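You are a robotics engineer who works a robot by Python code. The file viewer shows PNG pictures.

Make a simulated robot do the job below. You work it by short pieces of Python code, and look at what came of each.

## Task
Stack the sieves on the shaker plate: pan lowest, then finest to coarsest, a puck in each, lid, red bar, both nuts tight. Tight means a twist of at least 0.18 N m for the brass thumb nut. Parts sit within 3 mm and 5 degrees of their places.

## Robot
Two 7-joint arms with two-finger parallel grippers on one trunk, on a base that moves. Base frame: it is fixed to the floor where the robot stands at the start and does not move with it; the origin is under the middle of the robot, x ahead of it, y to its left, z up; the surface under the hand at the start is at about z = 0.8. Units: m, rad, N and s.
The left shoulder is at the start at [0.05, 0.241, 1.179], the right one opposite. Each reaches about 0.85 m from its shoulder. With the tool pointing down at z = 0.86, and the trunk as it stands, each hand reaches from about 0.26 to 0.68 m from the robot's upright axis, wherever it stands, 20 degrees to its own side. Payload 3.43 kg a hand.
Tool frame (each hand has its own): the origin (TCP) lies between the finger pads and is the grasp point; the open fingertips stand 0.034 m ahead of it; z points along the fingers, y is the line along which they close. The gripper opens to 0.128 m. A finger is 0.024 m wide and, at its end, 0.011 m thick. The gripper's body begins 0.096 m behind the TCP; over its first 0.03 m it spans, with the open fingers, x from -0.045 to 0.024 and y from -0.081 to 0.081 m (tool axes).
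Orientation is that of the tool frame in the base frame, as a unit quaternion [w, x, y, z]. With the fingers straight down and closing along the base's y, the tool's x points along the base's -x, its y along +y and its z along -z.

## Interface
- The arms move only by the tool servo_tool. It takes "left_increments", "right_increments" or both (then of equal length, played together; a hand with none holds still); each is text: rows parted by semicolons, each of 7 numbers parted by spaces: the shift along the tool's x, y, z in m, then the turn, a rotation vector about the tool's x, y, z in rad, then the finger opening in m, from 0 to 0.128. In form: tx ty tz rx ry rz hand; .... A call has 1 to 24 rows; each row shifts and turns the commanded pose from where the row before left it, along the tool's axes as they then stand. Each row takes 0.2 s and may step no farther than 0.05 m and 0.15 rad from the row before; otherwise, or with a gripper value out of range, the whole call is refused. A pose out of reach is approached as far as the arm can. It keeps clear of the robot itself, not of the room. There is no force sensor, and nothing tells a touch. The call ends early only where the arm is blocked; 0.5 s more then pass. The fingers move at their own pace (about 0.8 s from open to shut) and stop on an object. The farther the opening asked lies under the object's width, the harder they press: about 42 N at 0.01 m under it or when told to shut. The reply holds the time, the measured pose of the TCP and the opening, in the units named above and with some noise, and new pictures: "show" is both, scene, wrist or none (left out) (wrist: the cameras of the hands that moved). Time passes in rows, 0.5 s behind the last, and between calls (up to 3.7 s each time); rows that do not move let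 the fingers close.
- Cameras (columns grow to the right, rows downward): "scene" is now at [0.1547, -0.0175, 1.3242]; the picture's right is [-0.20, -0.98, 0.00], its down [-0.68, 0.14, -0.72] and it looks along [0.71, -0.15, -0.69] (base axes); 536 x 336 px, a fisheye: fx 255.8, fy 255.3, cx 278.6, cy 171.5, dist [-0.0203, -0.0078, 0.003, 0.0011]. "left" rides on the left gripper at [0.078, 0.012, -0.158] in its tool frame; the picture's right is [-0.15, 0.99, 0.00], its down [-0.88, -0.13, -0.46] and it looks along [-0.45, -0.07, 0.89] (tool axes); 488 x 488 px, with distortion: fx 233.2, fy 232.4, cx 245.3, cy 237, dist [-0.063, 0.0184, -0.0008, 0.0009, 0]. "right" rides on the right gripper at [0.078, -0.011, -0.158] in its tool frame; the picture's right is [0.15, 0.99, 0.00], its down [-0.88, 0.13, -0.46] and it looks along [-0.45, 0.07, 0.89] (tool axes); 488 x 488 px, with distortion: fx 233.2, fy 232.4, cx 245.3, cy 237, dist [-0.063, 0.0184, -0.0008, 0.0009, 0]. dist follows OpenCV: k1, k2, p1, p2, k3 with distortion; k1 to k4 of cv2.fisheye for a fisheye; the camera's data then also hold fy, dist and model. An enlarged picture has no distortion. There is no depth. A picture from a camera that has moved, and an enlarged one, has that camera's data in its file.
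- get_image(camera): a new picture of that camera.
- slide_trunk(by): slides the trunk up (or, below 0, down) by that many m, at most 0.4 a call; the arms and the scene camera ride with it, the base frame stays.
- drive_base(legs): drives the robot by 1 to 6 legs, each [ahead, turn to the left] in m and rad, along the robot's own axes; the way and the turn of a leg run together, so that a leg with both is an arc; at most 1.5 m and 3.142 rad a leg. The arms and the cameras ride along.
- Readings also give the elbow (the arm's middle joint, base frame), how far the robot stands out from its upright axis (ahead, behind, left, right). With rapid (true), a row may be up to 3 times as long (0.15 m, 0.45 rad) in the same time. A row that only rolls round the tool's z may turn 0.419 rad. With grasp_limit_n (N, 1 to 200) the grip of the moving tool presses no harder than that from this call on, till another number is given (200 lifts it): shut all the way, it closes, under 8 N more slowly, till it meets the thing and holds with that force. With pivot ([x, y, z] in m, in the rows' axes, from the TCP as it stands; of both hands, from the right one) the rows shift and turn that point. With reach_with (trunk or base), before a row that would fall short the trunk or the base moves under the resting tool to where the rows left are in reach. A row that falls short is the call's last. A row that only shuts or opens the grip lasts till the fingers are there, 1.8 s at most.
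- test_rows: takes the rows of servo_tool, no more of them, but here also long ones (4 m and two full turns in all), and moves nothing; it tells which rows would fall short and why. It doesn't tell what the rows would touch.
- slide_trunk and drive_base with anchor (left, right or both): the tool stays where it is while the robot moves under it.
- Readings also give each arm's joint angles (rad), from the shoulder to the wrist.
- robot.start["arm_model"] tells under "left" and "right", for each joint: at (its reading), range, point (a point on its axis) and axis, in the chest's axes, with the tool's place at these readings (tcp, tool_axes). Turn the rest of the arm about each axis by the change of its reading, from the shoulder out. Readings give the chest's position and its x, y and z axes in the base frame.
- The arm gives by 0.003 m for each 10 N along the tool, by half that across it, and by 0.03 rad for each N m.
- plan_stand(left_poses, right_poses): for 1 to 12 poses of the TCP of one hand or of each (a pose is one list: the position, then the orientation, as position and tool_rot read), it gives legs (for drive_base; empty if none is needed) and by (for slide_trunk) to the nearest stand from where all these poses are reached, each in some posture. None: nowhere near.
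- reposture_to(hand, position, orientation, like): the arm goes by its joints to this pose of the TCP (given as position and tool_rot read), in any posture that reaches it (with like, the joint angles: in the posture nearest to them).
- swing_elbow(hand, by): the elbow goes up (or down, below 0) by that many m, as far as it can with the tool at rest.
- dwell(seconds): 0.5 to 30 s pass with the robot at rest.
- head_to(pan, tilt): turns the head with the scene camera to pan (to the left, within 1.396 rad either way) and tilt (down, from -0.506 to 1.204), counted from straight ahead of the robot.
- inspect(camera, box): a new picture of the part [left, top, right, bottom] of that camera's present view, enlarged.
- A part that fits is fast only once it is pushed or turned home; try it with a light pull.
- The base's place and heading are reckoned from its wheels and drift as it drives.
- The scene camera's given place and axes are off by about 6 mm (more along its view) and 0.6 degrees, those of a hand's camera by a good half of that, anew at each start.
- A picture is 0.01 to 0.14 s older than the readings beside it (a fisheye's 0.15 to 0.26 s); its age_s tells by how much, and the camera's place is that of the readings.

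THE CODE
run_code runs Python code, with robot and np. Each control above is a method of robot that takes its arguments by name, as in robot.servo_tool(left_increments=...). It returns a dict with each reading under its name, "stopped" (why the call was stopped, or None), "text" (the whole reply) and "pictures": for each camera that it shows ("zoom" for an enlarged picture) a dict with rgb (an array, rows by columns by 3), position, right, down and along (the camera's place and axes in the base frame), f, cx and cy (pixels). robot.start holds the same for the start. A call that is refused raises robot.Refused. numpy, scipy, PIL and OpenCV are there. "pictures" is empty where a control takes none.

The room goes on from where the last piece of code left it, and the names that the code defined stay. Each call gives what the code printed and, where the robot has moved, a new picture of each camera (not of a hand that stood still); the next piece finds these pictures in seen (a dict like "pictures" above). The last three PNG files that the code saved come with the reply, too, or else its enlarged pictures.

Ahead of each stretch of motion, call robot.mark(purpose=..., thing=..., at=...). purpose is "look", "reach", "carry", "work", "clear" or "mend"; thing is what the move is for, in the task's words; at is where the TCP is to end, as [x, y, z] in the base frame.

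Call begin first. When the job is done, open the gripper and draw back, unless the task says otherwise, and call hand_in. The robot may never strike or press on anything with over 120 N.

Request:
begin()

```text
The code runs in /workdir/runs/start0.
time_s: 0.0
left_position: [0.423, 0.2234, 1.1006]
left_tool_rot: [0.0, -0.001, 1.0, 0.001]
left_width: 0.1279
left_joint angles: [1.892, 0.848, -1.468, 1.827, 1.873, -1.841, 1.035]
left_elbow: [0.2601, 0.4592, 1.2504]
right_position: [0.3987, -0.1882, 1.1003]
right_tool_rot: [-0.001, 0.0, 1.0, 0.0]
right_width: 0.1279
right_joint angles: [1.663, 0.744, -1.155, 1.906, -1.332, 1.995, -1.913]
right_elbow: [0.2891, -0.4387, 1.2081]
trunk travel left (down, up): [-0.35, 0.051]
robot x, y, heading: [-0.0008, 0.001, 0.0]
stands out: [0.469, 0.28, 0.524, 0.506]
chest position: [0.0005, 0.0006, 1.1792]
chest axes: [[1.0, 0.0, 0.0], [0.0, 1.0, 0.0], [0.0, 0.0, 1.0]]
head pan, tilt: [-0.204, 0.763]
at 0 s; pictures: scene, right, left
```

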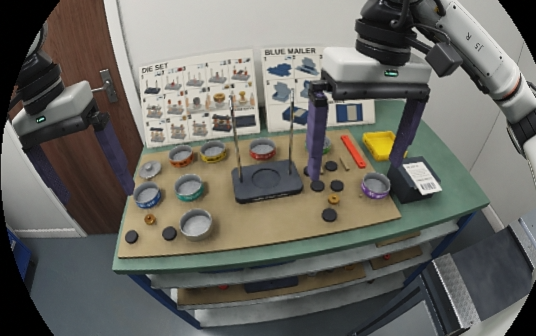

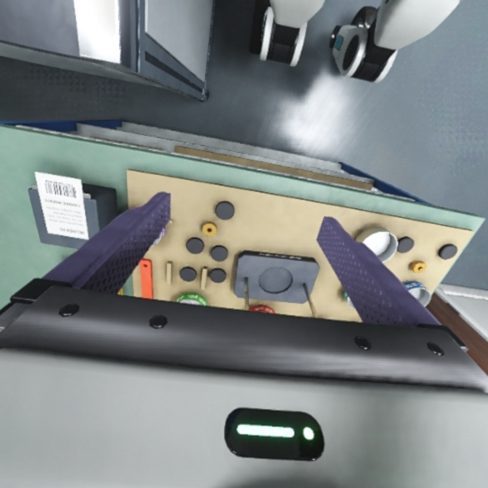

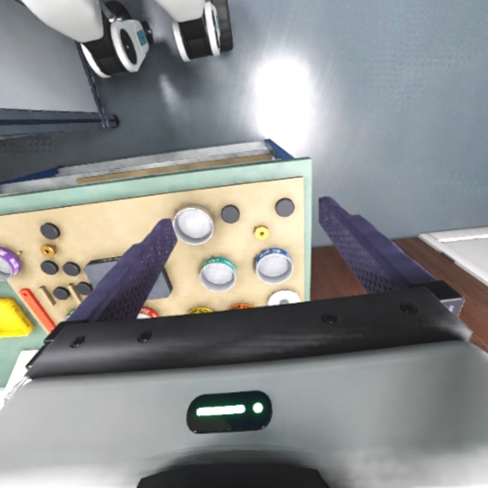

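```python
import json
print(robot.start.keys())
print({k:(v if k not in('pictures','text') else '') for k,v in robot.start.items()})
for c,p in robot.start['pictures'].items():
    print(c,{k:v for k,v in p.items() if k!='rgb'})
r=robot.inspect(camera='scene',box=[120,125,250,250])
r=robot.inspect(camera='scene',box=[220,85,330,210])
r=robot.inspect(camera='scene',box=[295,120,420,230])
```

```text
dict_keys(['stopped', 'text', 'time_s', 'left_position', 'left_tool_rot', 'left_width', 'left_joint angles', 'left_elbow', 'right_position', 'right_tool_rot', 'right_width', 'right_joint angles', 'right_elbow', 'trunk travel left (down, up)', 'robot x, y, heading', 'stands out', 'chest position', 'chest axes', 'head pan, tilt', 'pictures', 'arm_model'])
{'stopped': None, 'text': '', 'time_s': 0.0, 'left_position': [0.423, 0.2234, 1.1006], 'left_tool_rot': [0.0, -0.001, 1.0, 0.001], 'left_width': 0.1279, 'left_joint angles': [1.892, 0.848, -1.468, 1.827, 1.873, -1.841, 1.035], 'left_elbow': [0.2601, 0.4592, 1.2504], 'right_position': [0.3987, -0.1882, 1.1003], 'right_tool_rot': [-0.001, 0.0, 1.0, 0.0], 'right_width': 0.1279, 'right_joint angles': [1.663, 0.744, -1.155, 1.906, -1.332, 1.995, -1.913], 'right_elbow': [0.2891, -0.4387, 1.2081], 'trunk travel left (down, up)': [-0.35, 0.051], 'robot x, y, heading': [-0.0008, 0.001, 0.0], 'stands out': [0.469, 0.28, 0.524, 0.506], 'chest position': [0.0005, 0.0006, 1.1792], 'chest axes': [[1.0, 0.0, 0.0], [0.0, 1.0, 0.0], [0.0, 0.0, 1.0]], 'head pan, tilt': [-0.204, 0.763], 'pictures': '', 'arm_model': {'left': {'at': [1.89194, 0.84736, -1.46817, 1.82719, 1.87309, -1.8422, 1.03446], 'range': [[-1.15192, 2.96706], [-0.40143, 2.56563], [-2.56563, 2.56563], [0.03491, 2.51327], [-2.86234, 2.86234], [-2.00713, 2.00713], [-3.00197, 3.00197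]], 'point': [[0.05, 0.1767, 0.0], [0.05, 0.2411, 0.0], [0.1084, 0.3109, 0.0194], [0.2582, 0.4604, 0.0714], [0.3212, 0.3921, 0.1029], [0.422, 0.2234, 0.1578], [0.422, 0.2234, 0.1028]], 'axis': [[0.0, -1.0, 0.0], [-0.3156, 0.0, 0.9489], [-0.6281, -0.7496, -0.2089], [0.3869, -0.0678, -0.9196], [-0.4939, 0.8269, -0.2688], [-0.8586, -0.5127, 0.0004], [0.0, 0.0008, 1.0]], 'slides': [False, False, False, False, False, False, False], 'tcp': [0.422, 0.2232, -0.0782], 'tool_axes': [[-1.0, -0.002, 0.0], [-0.002, 1.0, -0.0008], [0.0, -0.0008, -1.0]]}, 'right': {'at': [1.66365, 0.74299, -1.15523, 1.90573, -1.33204, 1.99491, -1.91271], 'range': [[-1.15192, 2.96706], [-0.40143, 2.56563], [-2.56563, 2.56563], [0.03491, 2.51327], [-2.86234, 2.86234], [-2.00713, 2.00713], [-3.00197, 3.00197]], 'point': [[0.05, -0.1768, 0.0], [0.05, -0.2412, 0.0], [0.1182, -0.3041, 0.0063], [0.2889, -0.4374, 0.0303], [0.3359, -0.3633, 0.0742], [0.3982, -0.1881, 0.1581], [0.3982, -0.1881, 0.1031]], 'axis': [[0.0, -1.0, 0.0], [0.0927, 0.0, -0.9957], [0.7332, -0.6765, 0.0682], [-0.3568, -0.2974, 0.8856], [0.3056, 0.8587, 0.4114], [-0.9421, 0.3353, 0.0001], [-0.0001, 0.0, -1.0]], 'slides': [False, False, False, False, False, False, False], 'tcp': [0.3982, -0.1882, -0.0779], 'tool_axes': [[-1.0, 0.0, 0.0001], [0.0, 1.0, 0.0], [-0.0001, 0.0, -1.0]]}}}
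scene {'position': array([ 0.1547, -0.0175,  1.3242]), 'right': array([-0.2024, -0.9793,  0.    ]), 'down': array([-0.6771,  0.1399, -0.7224]), 'along': array([ 0.7075, -0.1462, -0.6914]), 'f': 255.8, 'cx': 278.6, 'cy': 171.5, 'fy': 255.3, 'dist': array([-0.0203, -0.0078,  0.003 ,  0.0011]), 'model': 'fisheye', 'age_s': 0.169}
right {'position': array([ 0.3216, -0.1983,  1.2582]), 'right': array([-0.1456,  0.9893, -0.001 ]), 'down': array([0.8808, 0.13  , 0.4554]), 'along': array([ 0.4506,  0.0654, -0.8903]), 'f': 233.2, 'cx': 245.3, 'cy': 237.0, 'fy': 232.4, 'dist': array([-0.063 ,  0.0184, -0.0008,  0.0009,  0.    ]), 'model': 'radial', 'age_s': 0.048}
left {'position': array([0.3447, 0.2341, 1.2577]), 'right': array([ 1.445e-01,  9.895e-01, -9.000e-04]), 'down': array([ 0.881 , -0.1282,  0.4555]), 'along': array([ 0.4507, -0.0667, -0.8903]), 'f': 233.2, 'cx': 245.3, 'cy': 237.0, 'fy': 232.4, 'dist': array([-0.063 ,  0.0184, -0.0008,  0.0009,  0.    ]), 'model': 'radial', 'age_s': 0.032}
at 0 s; pictures: 002_zoom.png, 003_zoom.png, 004_zoom.png
```

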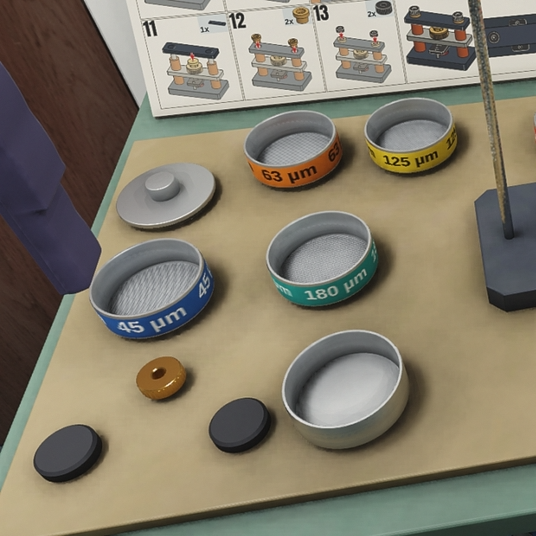

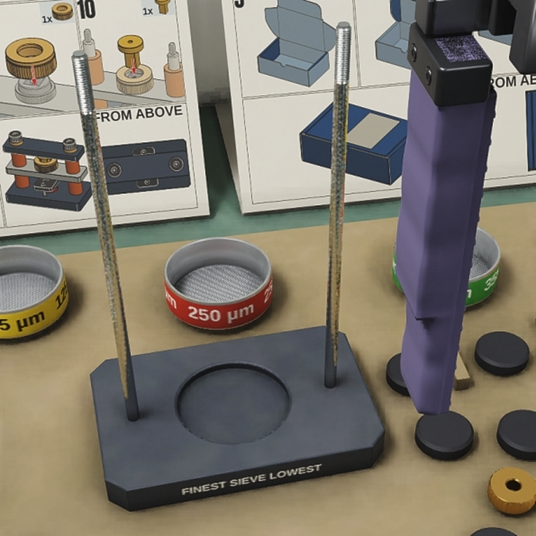

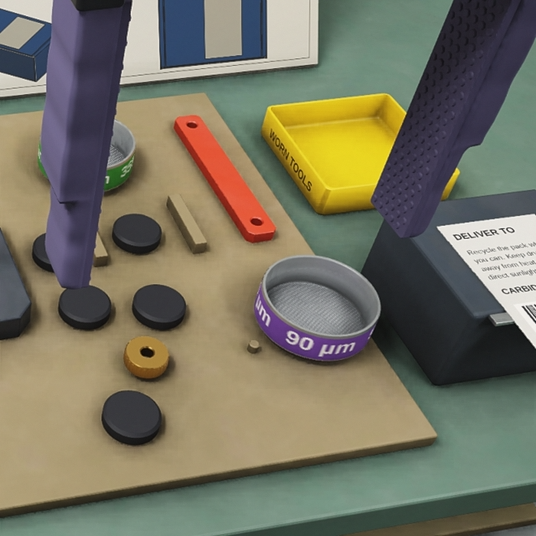

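```python
Z={}
def zoom(cam,box,name=None):
    r=robot.inspect(camera=cam,box=box)
    p=r['pictures']['zoom']
    if name: Z[name]=p
    return p
p=zoom('right',[120,185,260,325],'r1')
print({k:v for k,v in p.items() if k!='rgb'},p['rgb'].shape)
p=zoom('right',[220,220,340,340],'r2')
p=zoom('left',[160,180,310,330],'l1')
```

```text
{'position': array([ 0.3216, -0.1983,  1.2582]), 'right': array([-0.1456,  0.9893, -0.001 ]), 'down': array([0.8808, 0.13  , 0.4554]), 'along': array([ 0.4506,  0.0654, -0.8903]), 'f': 790.7, 'cx': 437.2, 'cy': 180.3, 'age_s': 0.048} (488, 488, 3)
at 0 s; pictures: 005_zoom.png, 006_zoom.png, 007_zoom.png
```

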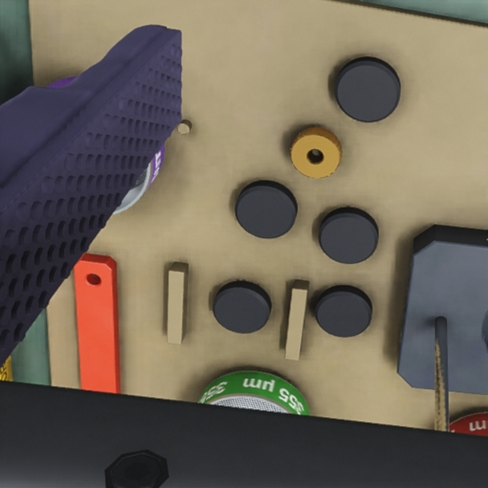

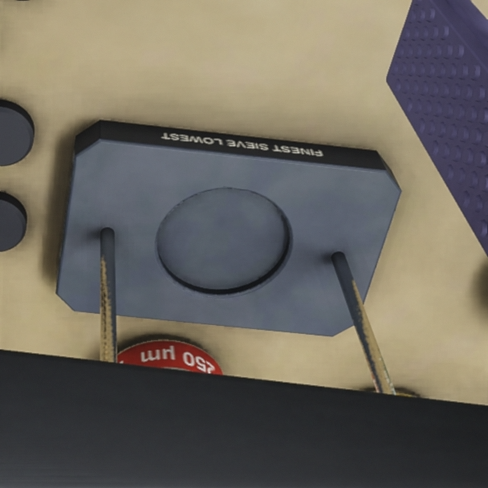

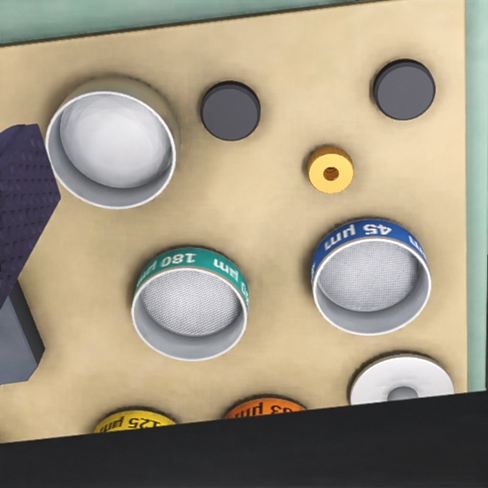

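```python
import cv2
from PIL import Image, ImageDraw
from scipy.spatial.transform import Rotation as Rot
from scipy.optimize import least_squares
def ray(p,u,v):
    f=p['f']; fy=p.get('fy',f)
    x=(u-p['cx'])/f; y=(v-p['cy'])/fy
    if 'dist' in p and p['dist'] is not None:
        K=np.array([[f,0,p['cx']],[0,fy,p['cy']],[0,0,1.]])
        pt=np.array([[[u,v]]],float)
        if p.get('model')=='fisheye': x,y=cv2.fisheye.undistortPoints(pt,K,np.array(p['dist'],float))[0,0]
        else: x,y=cv2.undistortPoints(pt,K,np.array(p['dist'],float))[0,0]
    d=x*np.array(p['right'])+y*np.array(p['down'])+np.array(p['along'])
    return np.array(p['position'],float),d/np.linalg.norm(d)
def proj(p,P):
    P=np.atleast_2d(np.array(P,float))-np.array(p['position'])
    c=np.stack([P@np.array(p['right']),P@np.array(p['down']),P@np.array(p['along'])],1)
    f=p['f']; fy=p.get('fy',f)
    K=np.array([[f,0,p['cx']],[0,fy,p['cy']],[0,0,1.]])
    if 'dist' in p and p['dist'] is not None:
        if p.get('model')=='fisheye': return cv2.fisheye.projectPoints(c.reshape(-1,1,3),np.zeros(3),np.zeros(3),K,np.array(p['dist'],float))[0].reshape(-1,2)
        return cv2.projectPoints(c.reshape(-1,1,3),np.zeros(3),np.zeros(3),K,np.array(p['dist'],float))[0].reshape(-1,2)
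    return np.stack([f*c[:,0]/c[:,2]+p['cx'],fy*c[:,1]/c[:,2]+p['cy']],1)
def onz(p,u,v,z):
    o,d=ray(p,u,v); return o+d*(z-o[2])/d[2]
def tri(*obs):
    A=np.zeros((3,3));b=np.zeros(3);R=[]
    for p,u,v in obs:
        o,d=ray(p,u,v); M=np.eye(3)-np.outer(d,d); A+=M;b+=M@o;R.append((o,M))
    X=np.linalg.solve(A,b)
    return X.round(4),[round(float(np.linalg.norm(M@(X-o))),4) for o,M in R]
def show(p,name,pts=None,scale=2,curves=None,crop=None):
    im=Image.fromarray(p['rgb']); im=im.resize((im.width*scale,im.height*scale),Image.BICUBIC)
    d=ImageDraw.Draw(im)
    if pts is not None:
        for u,v in proj(p,pts):
            u=(u+.5)*scale-.5;v=(v+.5)*scale-.5
            d.line([u-5,v,u+5,v],fill=(255,0,255));d.line([u,v-5,u,v+5],fill=(255,0,255))
    for cv in (curves or []):
        q=(proj(p,cv)+.5)*scale-.5
        for u,v in q: d.ellipse([u-.8,v-.8,u+.8,v+.8],fill=(255,0,255))
    if crop: im=im.crop([c*scale for c in crop])
    im.save(name)
def circ(c,r,n=60):
    t=np.linspace(0,2*np.pi,n,endpoint=False)
    return np.array(c)+r*np.stack([np.cos(t),np.sin(t),0*t],1)
s1=zoom('scene',[120,125,250,250],'s1'); s2=zoom('scene',[220,85,330,210],'s2'); s3=zoom('scene',[295,120,420,230],'s3')
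print({k:v for k,v in s1.items() if k!='rgb'})
r1,r2,l1=Z['r1'],Z['r2'],Z['l1']
print('nutL',tri((s1,158,372),(l1,331,173)))
print('puckL1',tri((s1,66,449),(l1,404,91)))
print('puckL2',tri((s1,238,421),(l1,230,112)))
print('pan',tri((s1,343,379),(l1,111,150)))
print('180',tri((s1,319,249),(l1,189,313)))
print('45',tri((s1,148,278),(l1,371,285)))
print('nutR',tri((s3,147,353),(r1,315,156)))
print('puckR1',tri((s3,132,414),(r1,367,91)))
print('puckR2',tri((s3,159,303),(r1,266,210)))
print('puckR3',tri((s3,85,305),(r1,348,236)))
print('puckR4',tri((s3,137,230),(r1,241,309)))
print('barhole',tri((s3,257,222),(r1,93,279)))
print('rodL',tri((s2,133,417),(r2,338,257)))
print('rodR',tri((s2,330,385),(r2,107,232)))
print('recess',tri((s2,233,402),(r2,224,241)))
```

```text
{'position': array([ 0.1547, -0.0175,  1.3242]), 'right': array([-0.2024, -0.9793,  0.    ]), 'down': array([-0.6771,  0.1399, -0.7224]), 'along': array([ 0.7075, -0.1462, -0.6914]), 'f': 834.5, 'cx': 629.6, 'cy': 201.6, 'age_s': 0.169}
nutL (array([0.5555, 0.2372, 0.8334]), [0.0008, 0.0008])
puckL1 (array([0.5095, 0.288 , 0.8265]), [0.0012, 0.0012])
puckL2 (array([0.5081, 0.18  , 0.8265]), [0.0007, 0.0007])
pan (array([0.5144, 0.1067, 0.8456]), [0.001, 0.001])
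180 (array([0.6401, 0.1296, 0.8475]), [0.0007, 0.0007])
45 (array([0.6349, 0.254 , 0.8478]), [0.0006, 0.0006])
nutR (array([ 0.5334, -0.2413,  0.83  ]), [0.0006, 0.0006])
puckR1 (array([ 0.4891, -0.2149,  0.8263]), [0.0007, 0.0007])
puckR2 (array([ 0.5776, -0.2686,  0.827 ]), [0.0016, 0.0016])
puckR3 (array([ 0.591 , -0.2167,  0.8226]), [0.0009, 0.0009])
puckR4 (array([ 0.6592, -0.2824,  0.8232]), [0.0015, 0.0015])
barhole (array([ 0.6486, -0.3797,  0.8236]), [0.0015, 0.0015])
rodL (array([ 0.6363, -0.0164,  0.8348]), [0.0001, 0.0001])
rodR (array([ 0.6389, -0.1496,  0.8346]), [0.0004, 0.0004])
recess (array([ 0.6354, -0.0829,  0.8351]), [0.0007, 0.0007])
at 0 s; pictures: 008_zoom.png, 009_zoom.png, 010_zoom.png
```

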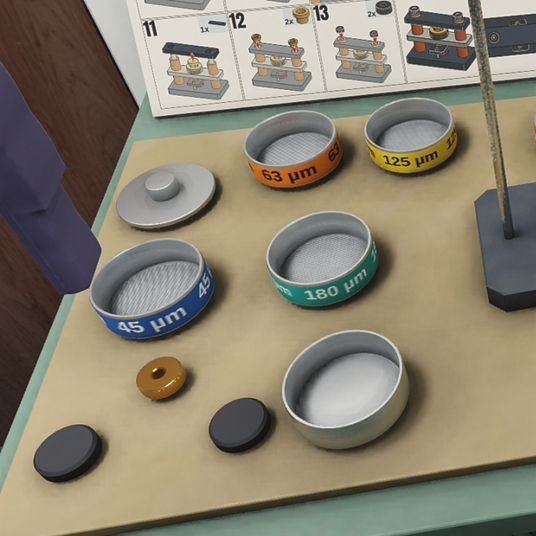

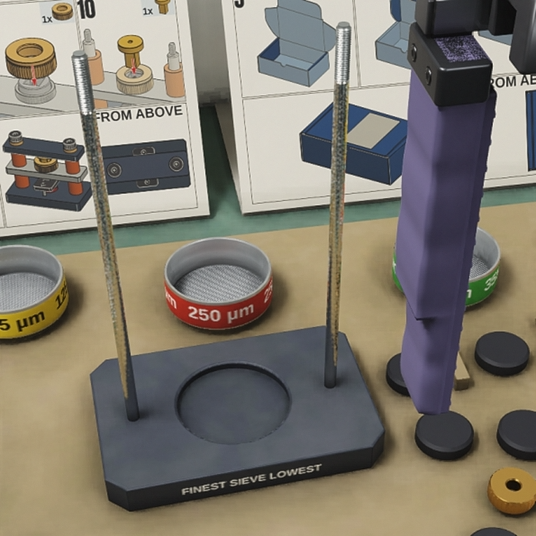

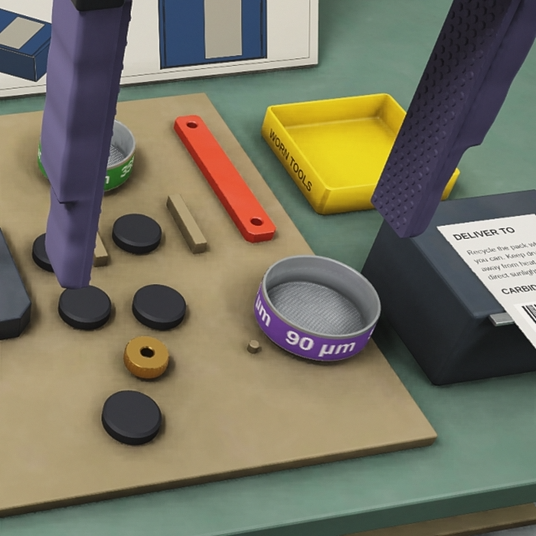

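```python
def height_on_vertical(p,u,v,xy):
    o,d=ray(p,u,v); t=((np.array(xy)-o[:2])@d[:2])/(d[:2]@d[:2]); X=o+t*d
    return X.round(4)
print(height_on_vertical(s2,80,52,[.6363,-.0164]),height_on_vertical(s2,344,23,[.6389,-.1496]))
print(height_on_vertical(s2,87,113,[.6363,-.0164]),height_on_vertical(s2,342,82,[.6389,-.1496]))
g1=zoom('scene',[290,0,490,200],'g1')
g2=zoom('scene',[0,20,170,200],'g2')
g3=zoom('scene',[220,85,310,145],'g3')
```

```text
[ 0.6363 -0.0163  1.0892] [ 0.6392 -0.1486  1.0901]
[ 0.6363 -0.0154  1.0564] [ 0.6391 -0.1488  1.0577]
at 0 s; pictures: 011_zoom.png, 012_zoom.png, 013_zoom.png
```

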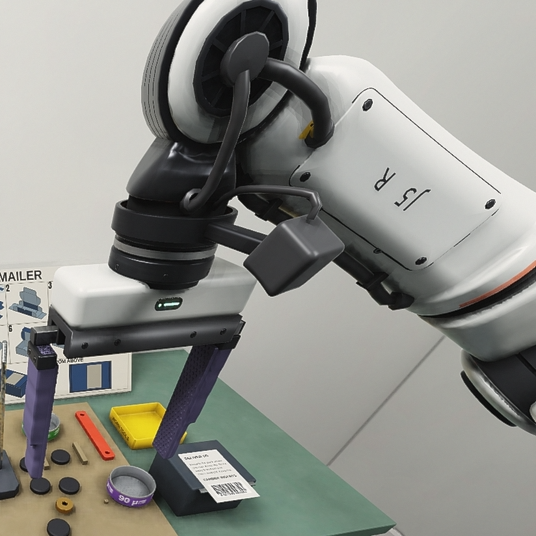

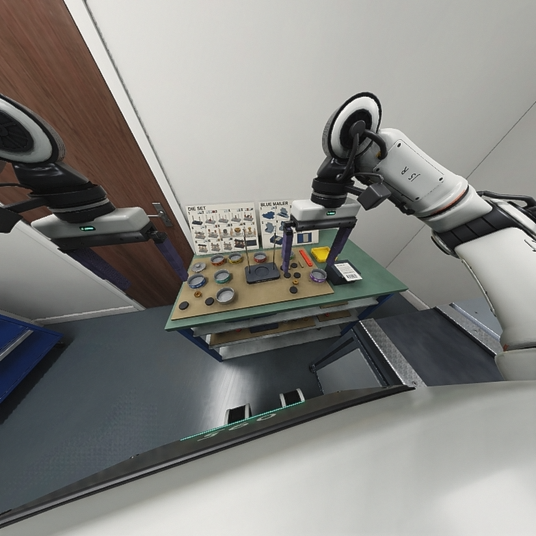

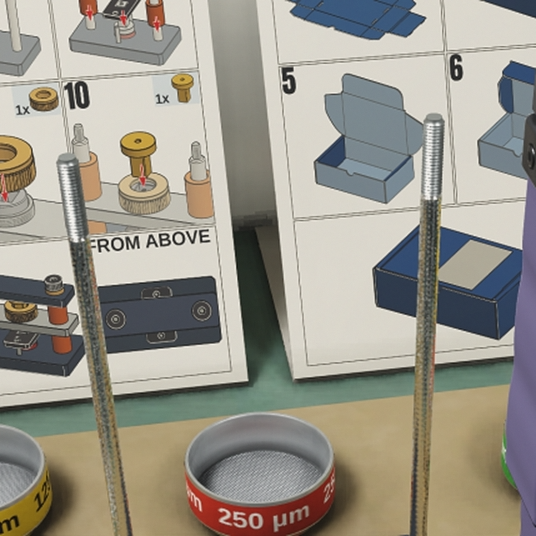

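```python
S0=robot.start['pictures']['scene'];R0=robot.start['pictures']['right'];L0=robot.start['pictures']['left']
print('table corner L',tri((S0,113,267),(L0,311,158)))
print('mat corner L',tri((S0,119,255),(L0,304,176)))
print('mat corner R',tri((s3,437,437),(R0,127,170)))
for n,(p,u,v,z) in dict(s63=(s1,290,139,.8475),s125=(s1,409,124,.8475),s250=(s2,218,268,.8475),s90=(s3,321,291,.8475),s355=(s3,88,146,.8475),lid=(s1,161,180,.84),barfar=(s3,191,126,.824)).items():
    print(n,onz(p,u,v,z).round(4))
print('table right front',onz(S0,490,203,.813))
print('poster bottoms',onz(S0,146,148,.813),onz(S0,260,133,.813),onz(S0,268,132,.813),onz(S0,375,124,.813))
print('cart leg',tri((R0,204,98),(L0,113,122)))
print('wheel front', onz(R0,280,62,0.08),onz(R0,365,80,0.08),onz(L0,200,60,.08),onz(L0,110,76,.08))
a=zoom('right',[0,0,488,200]); b=zoom('left',[0,0,320,200]); c=zoom('scene',[300,180,536,336])
```

```text
table corner L (array([0.4274, 0.3431, 0.8106]), [0.0025, 0.0025])
mat corner L (array([0.4593, 0.3279, 0.8134]), [0.0034, 0.0034])
mat corner R (array([ 0.4372, -0.4061,  0.8182]), [0.0012, 0.0012])
s63 [0.7836 0.1634 0.8475]
s125 [0.7839 0.0586 0.8475]
s250 [ 0.7646 -0.0936  0.8475]
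s90 [ 0.5495 -0.3739  0.8475]
s355 [ 0.7435 -0.2656  0.8475]
lid [0.7584 0.2705 0.84  ]
barfar [ 0.782  -0.3779  0.824 ]
table right front [ 0.3846084  -0.78842687  0.813     ]
poster bottoms [0.89449631 0.31711517 0.813     ] [ 0.88056809 -0.1015498   0.813     ] [ 0.88066491 -0.12978528  0.813     ] [ 0.86439398 -0.54763471  0.813     ]
cart leg (array([ 0.2552, -0.4014,  0.0313]), [0.002, 0.002])
wheel front [ 0.07963247 -0.08865371  0.08      ] [0.08467756 0.28898877 0.08      ] [0.08853919 0.07832036 0.08      ] [ 0.08095377 -0.32049585  0.08      ]
at 0 s; pictures: 014_zoom.png, 015_zoom.png, 016_zoom.png
```

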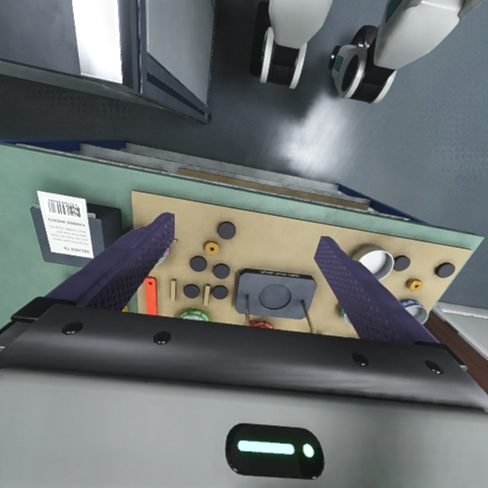

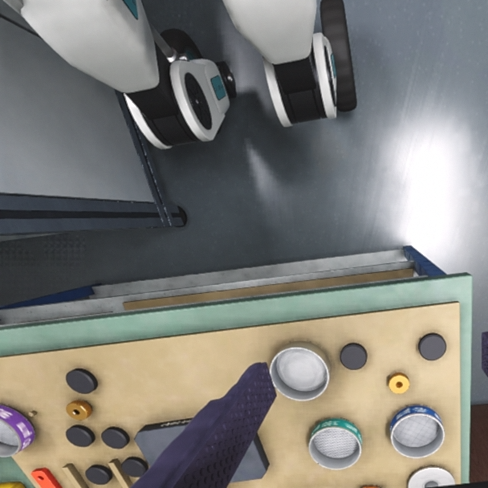

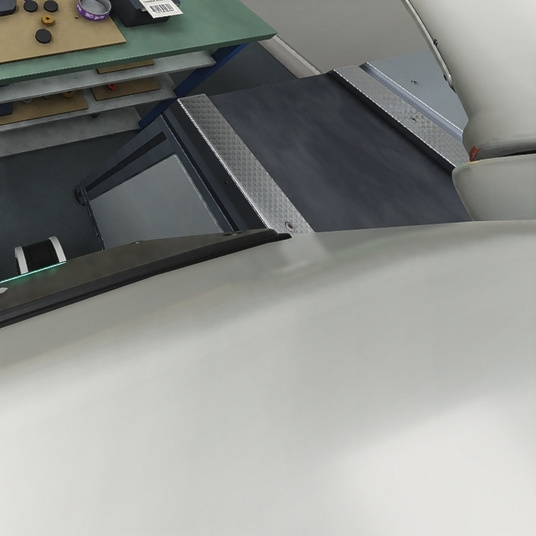

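```python
def zoom_at(cam,P,half,full=None):
    p=full or robot.get_image(camera=cam)['pictures'][cam]
    u,v=proj(p,P)[0]
    H,W=p['rgb'].shape[:2]
    box=[int(max(0,u-half)),int(max(0,v-half)),int(min(W,u+half)),int(min(H,v+half))]
    return zoom(cam,box)
za=zoom_at('scene',[.514,.107,.835],28,S0)
zb=zoom_at('scene',[.70,.26,.835],34,S0)
zc=zoom_at('left',[.60,.245,.835],40,L0)
show(za,'a.png');show(zb,'b.png');show(zc,'c.png')
print(za['f'],zb['f'],zc['f'])
```

```text
1999.5 1444.3 1408.5
at 0 s; pictures: a.png, b.png, c.png
```

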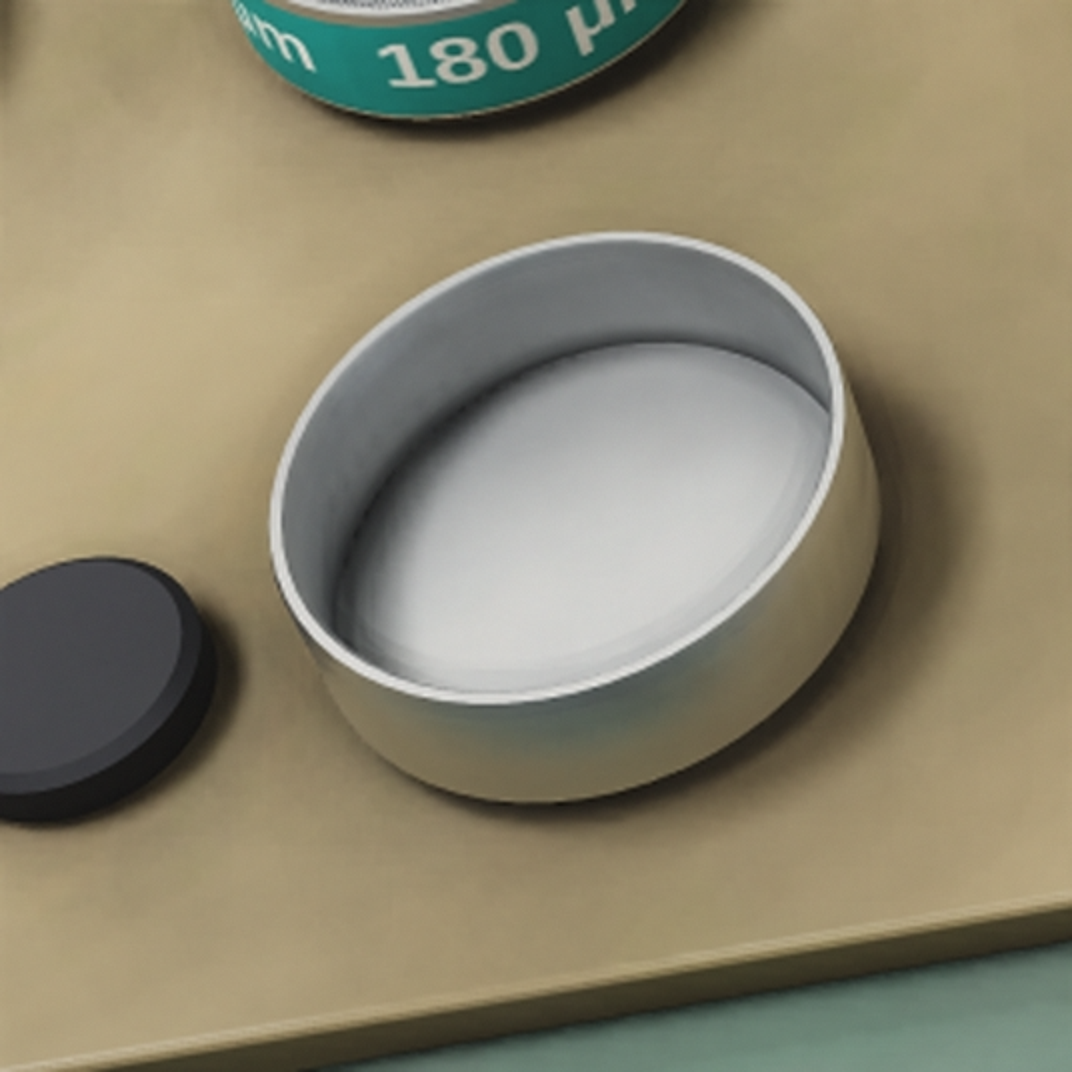

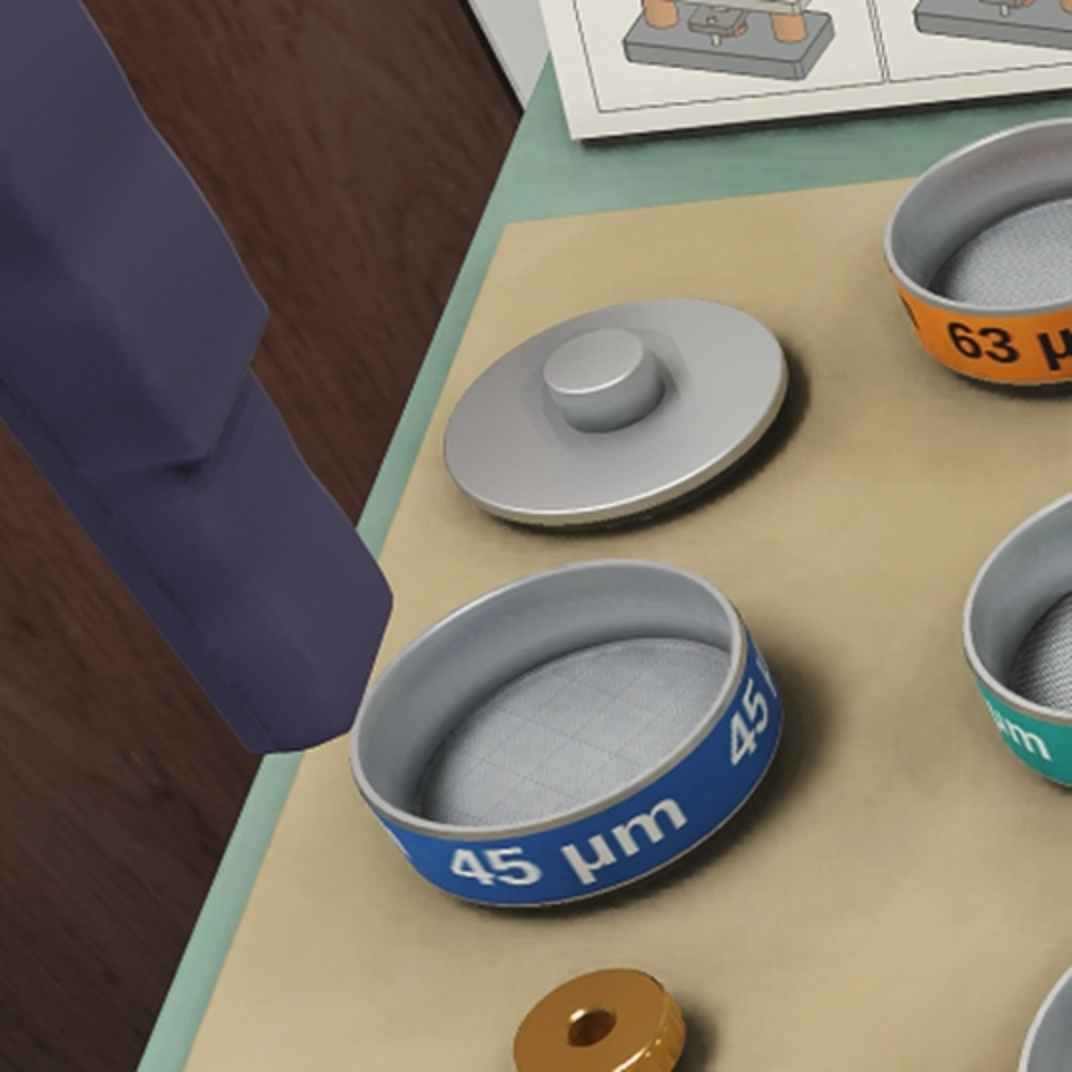

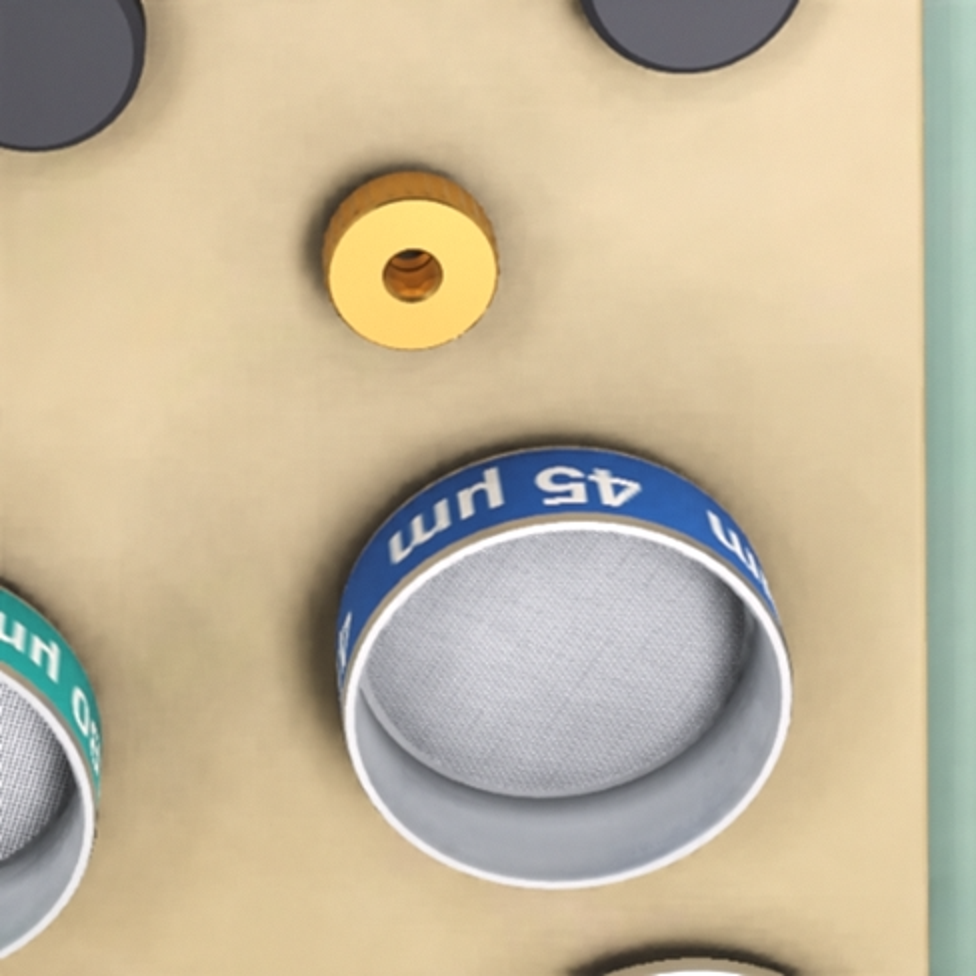

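```python
from scipy.ndimage import map_coordinates, gaussian_filter, gaussian_filter1d
def ring_pts(c,r,t,n=(0,0,1)):
    n=np.array(n,float);n/=np.linalg.norm(n)
    e1=np.array([1.,0,0]);e1-=n*(e1@n);e1/=np.linalg.norm(e1);e2=np.cross(n,e1)
    return np.array(c)+r*(np.cos(t)[:,None]*e1+np.sin(t)[:,None]*e2)
def detect(p,c,r,mode='ridge',w=10,N=120,n=(0,0,1),arc=None,sig=1.5,chan=None):
    t=np.linspace(0,2*np.pi,N,endpoint=False) if arc is None else np.radians(np.concatenate([np.arange(a,b,360/N) for a,b in arc]))
    q=proj(p,ring_pts(c,r,t,n)); q2=proj(p,ring_pts(c,r,t+1e-3,n))
    tg=q2-q; tg/=np.linalg.norm(tg,axis=1)[:,None]; nm=np.stack([tg[:,1],-tg[:,0]],1)
    cc=proj(p,c)[0]; nm*=np.sign(((q-cc)*nm).sum(1))[:,None]
    rgb=p['rgb'].astype(float); H,W=rgb.shape[:2]
    s=np.arange(-w-8,w+8.01,.25)
    out=[]
    ims=[gaussian_filter(rgb[...,k],.6) for k in range(3)] if mode=='color' else [gaussian_filter(rgb.mean(2) if chan is None else rgb@np.array(chan,float),.6)]
    for i in range(len(t)):
        P=q[i]+s[:,None]*nm[i]
        if P[:,0].min()<0 or P[:,1].min()<0 or P[:,0].max()>W-1 or P[:,1].max()>H-1: continue
        prof=[np.mean([map_coordinates(im,[P[:,1]+k*tg[i,1],P[:,0]+k*tg[i,0]],order=1) for k in(-1,0,1)],0) for im in ims]
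        if mode=='ridge': g=-gaussian_filter1d(prof[0],sig*4,order=2,mode='nearest')
        elif mode=='up': g=gaussian_filter1d(prof[0],sig*4,order=1,mode='nearest')
        elif mode=='down': g=-gaussian_filter1d(prof[0],sig*4,order=1,mode='nearest')
        else: g=np.sqrt(sum(gaussian_filter1d(pr,sig*4,order=1,mode='nearest')**2 for pr in prof))
        g=np.where(abs(s)<=w,g,-1e9); j=np.argmax(g)
        if abs(s[j])>=w-.3: continue
        out.append([*P[j],g[j]])
    out=np.array(out).reshape(-1,3)
    if len(out): out=out[out[:,2]>0.2*np.median(out[:,2])]
    return out[:,:2]
def ring_res(p,pts,c,r,n=(0,0,1)):
    t=np.linspace(0,2*np.pi,721); q=proj(p,ring_pts(c,r,t,n))
    j=np.argmin(((pts[:,None]-q[None,:-1])**2).sum(2),1)
    tg=q[j+1]-q[j];tg/=np.linalg.norm(tg,axis=1)[:,None]
    d=pts-q[j]; return d[:,0]*tg[:,1]-d[:,1]*tg[:,0]
def fit_ring(ps,c,r,free='xyzr',mode='ridge',ws=(14,7,4),n=(0,0,1),arc=None,sig=1.5,chan=None,verbose=True):
    if isinstance(ps,dict): ps=[ps]
    x=np.array([*c,r,n[0]/n[2],n[1]/n[2]],float); idx=['xyzrab'.index(k) for k in free]
    for w in ws:
        pts=[detect(p,x[:3],x[3],mode,w,n=(x[4],x[5],1),arc=arc,sig=sig,chan=chan) for p in ps]
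        def f(v):
            y=x.copy();y[idx]=v
            return np.concatenate([ring_res(p,q,y[:3],y[3],(y[4],y[5],1)) for p,q in zip(ps,pts) if len(q)])
        s=least_squares(f,x[idx],loss='cauchy',f_scale=max(.6,w/6),x_scale=1e-3,diff_step=None)
        x[idx]=s.x
    res=f(s.x)
    if verbose: print('  ring',x.round(4),'n',len(res),'med',np.median(abs(res)).round(2),'in',(abs(res)<1.2).mean().round(2))
    return x
zl=zoom_at('left',[.514,.107,.84],34,L0)
for p in (za,zl): fit_ring(p,[.5144,.1067,.8456],.037,'xyr')
x=fit_ring([za,zl],[.5144,.1067,.8456],.037)
x45=fit_ring([zb,zc],[.6349,.254,.8478],.037)
show(za,'a.png',curves=[circ(x[:3],x[3]),circ([x[0],x[1],.818],x[3]+.0008)])
show(zb,'b.png',curves=[circ(x45[:3],x45[3]),circ([x45[0],x45[1],x45[2]-.025],x45[3]+.0008)])
show(zc,'c.png',curves=[circ(x45[:3],x45[3]),circ([x45[0],x45[1],x45[2]-.025],x45[3]+.0008),circ([.5555,.2372,.8334],.014)])
```

```text
ring [0.5156 0.1076 0.8456 0.0389 0.     0.    ] n 120 med 0.25 in 0.99
  ring [0.5167 0.1056 0.8456 0.0387 0.     0.    ] n 120 med 0.22 in 0.93
  ring [0.5159 0.1062 0.8475 0.0385 0.     0.    ] n 179 med 0.3 in 0.71
  ring [0.6378 0.254  0.8486 0.0382 0.     0.    ] n 213 med 0.29 in 0.66
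at 0 s; pictures: a.png, b.png, c.png
```

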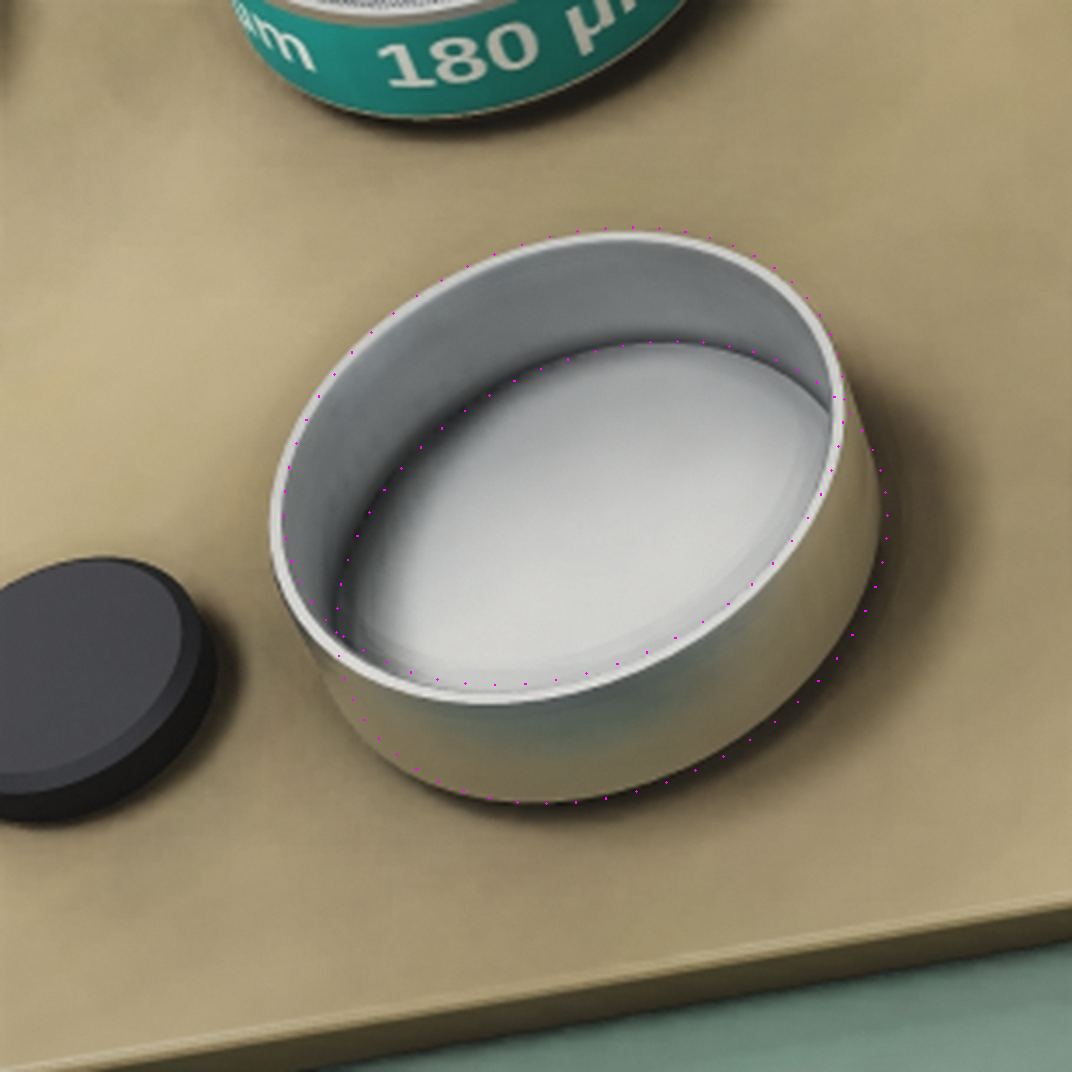

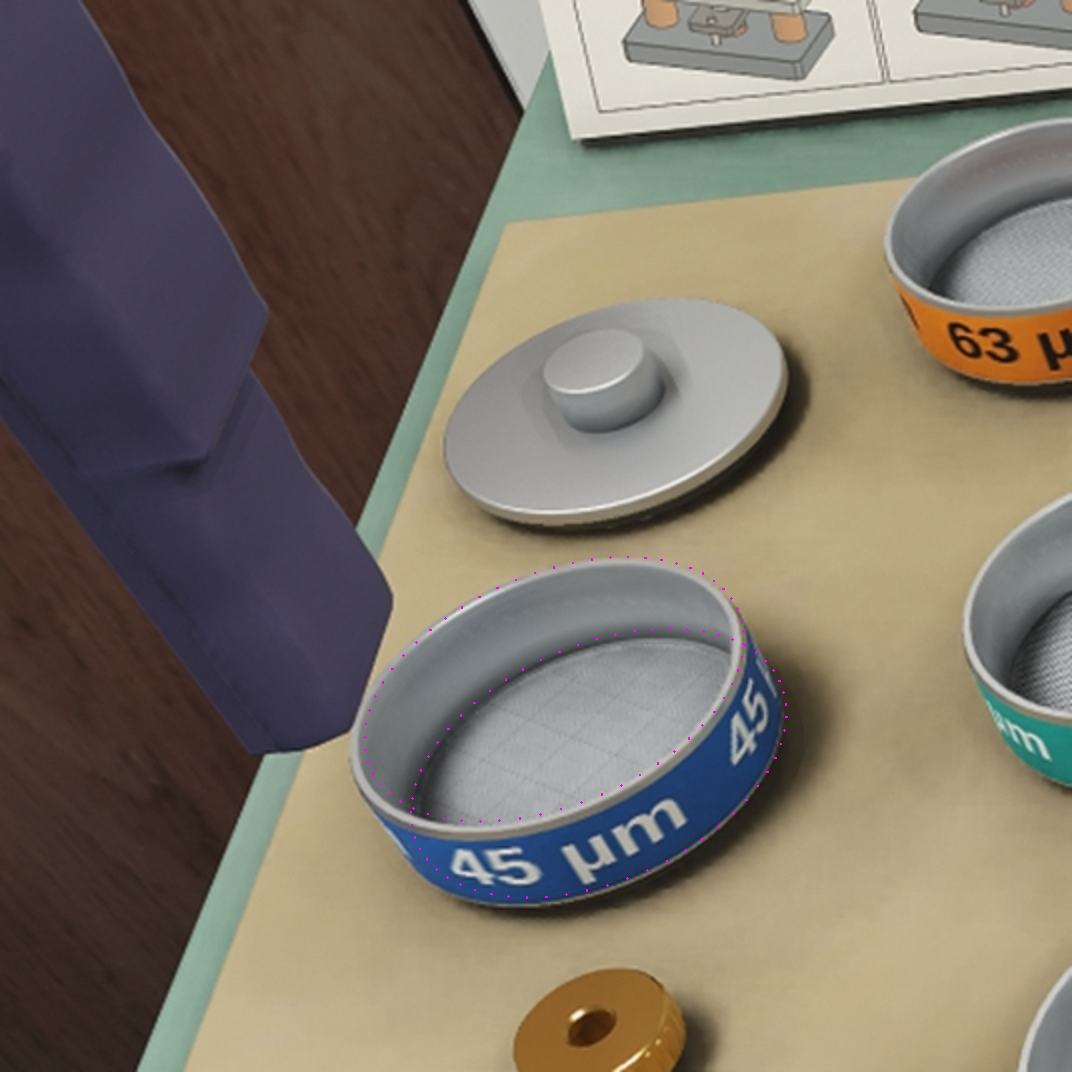

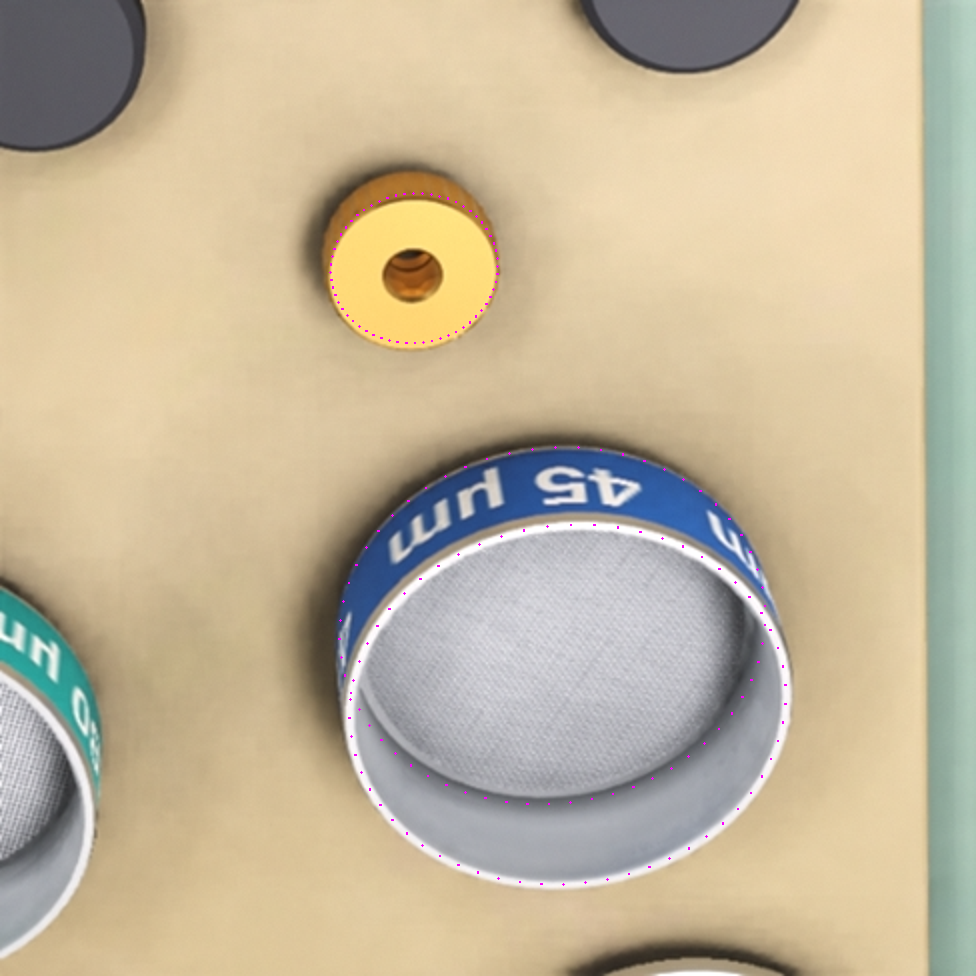

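```python
f1=zoom('right',[90,180,190,280]); f2=zoom('right',[305,200,405,300]); f3=zoom('scene',[290,90,350,190])
show(f1,'a.png');show(f2,'b.png');show(f3,'c.png')
```

```text
at 0 s; pictures: a.png, b.png, c.png
```

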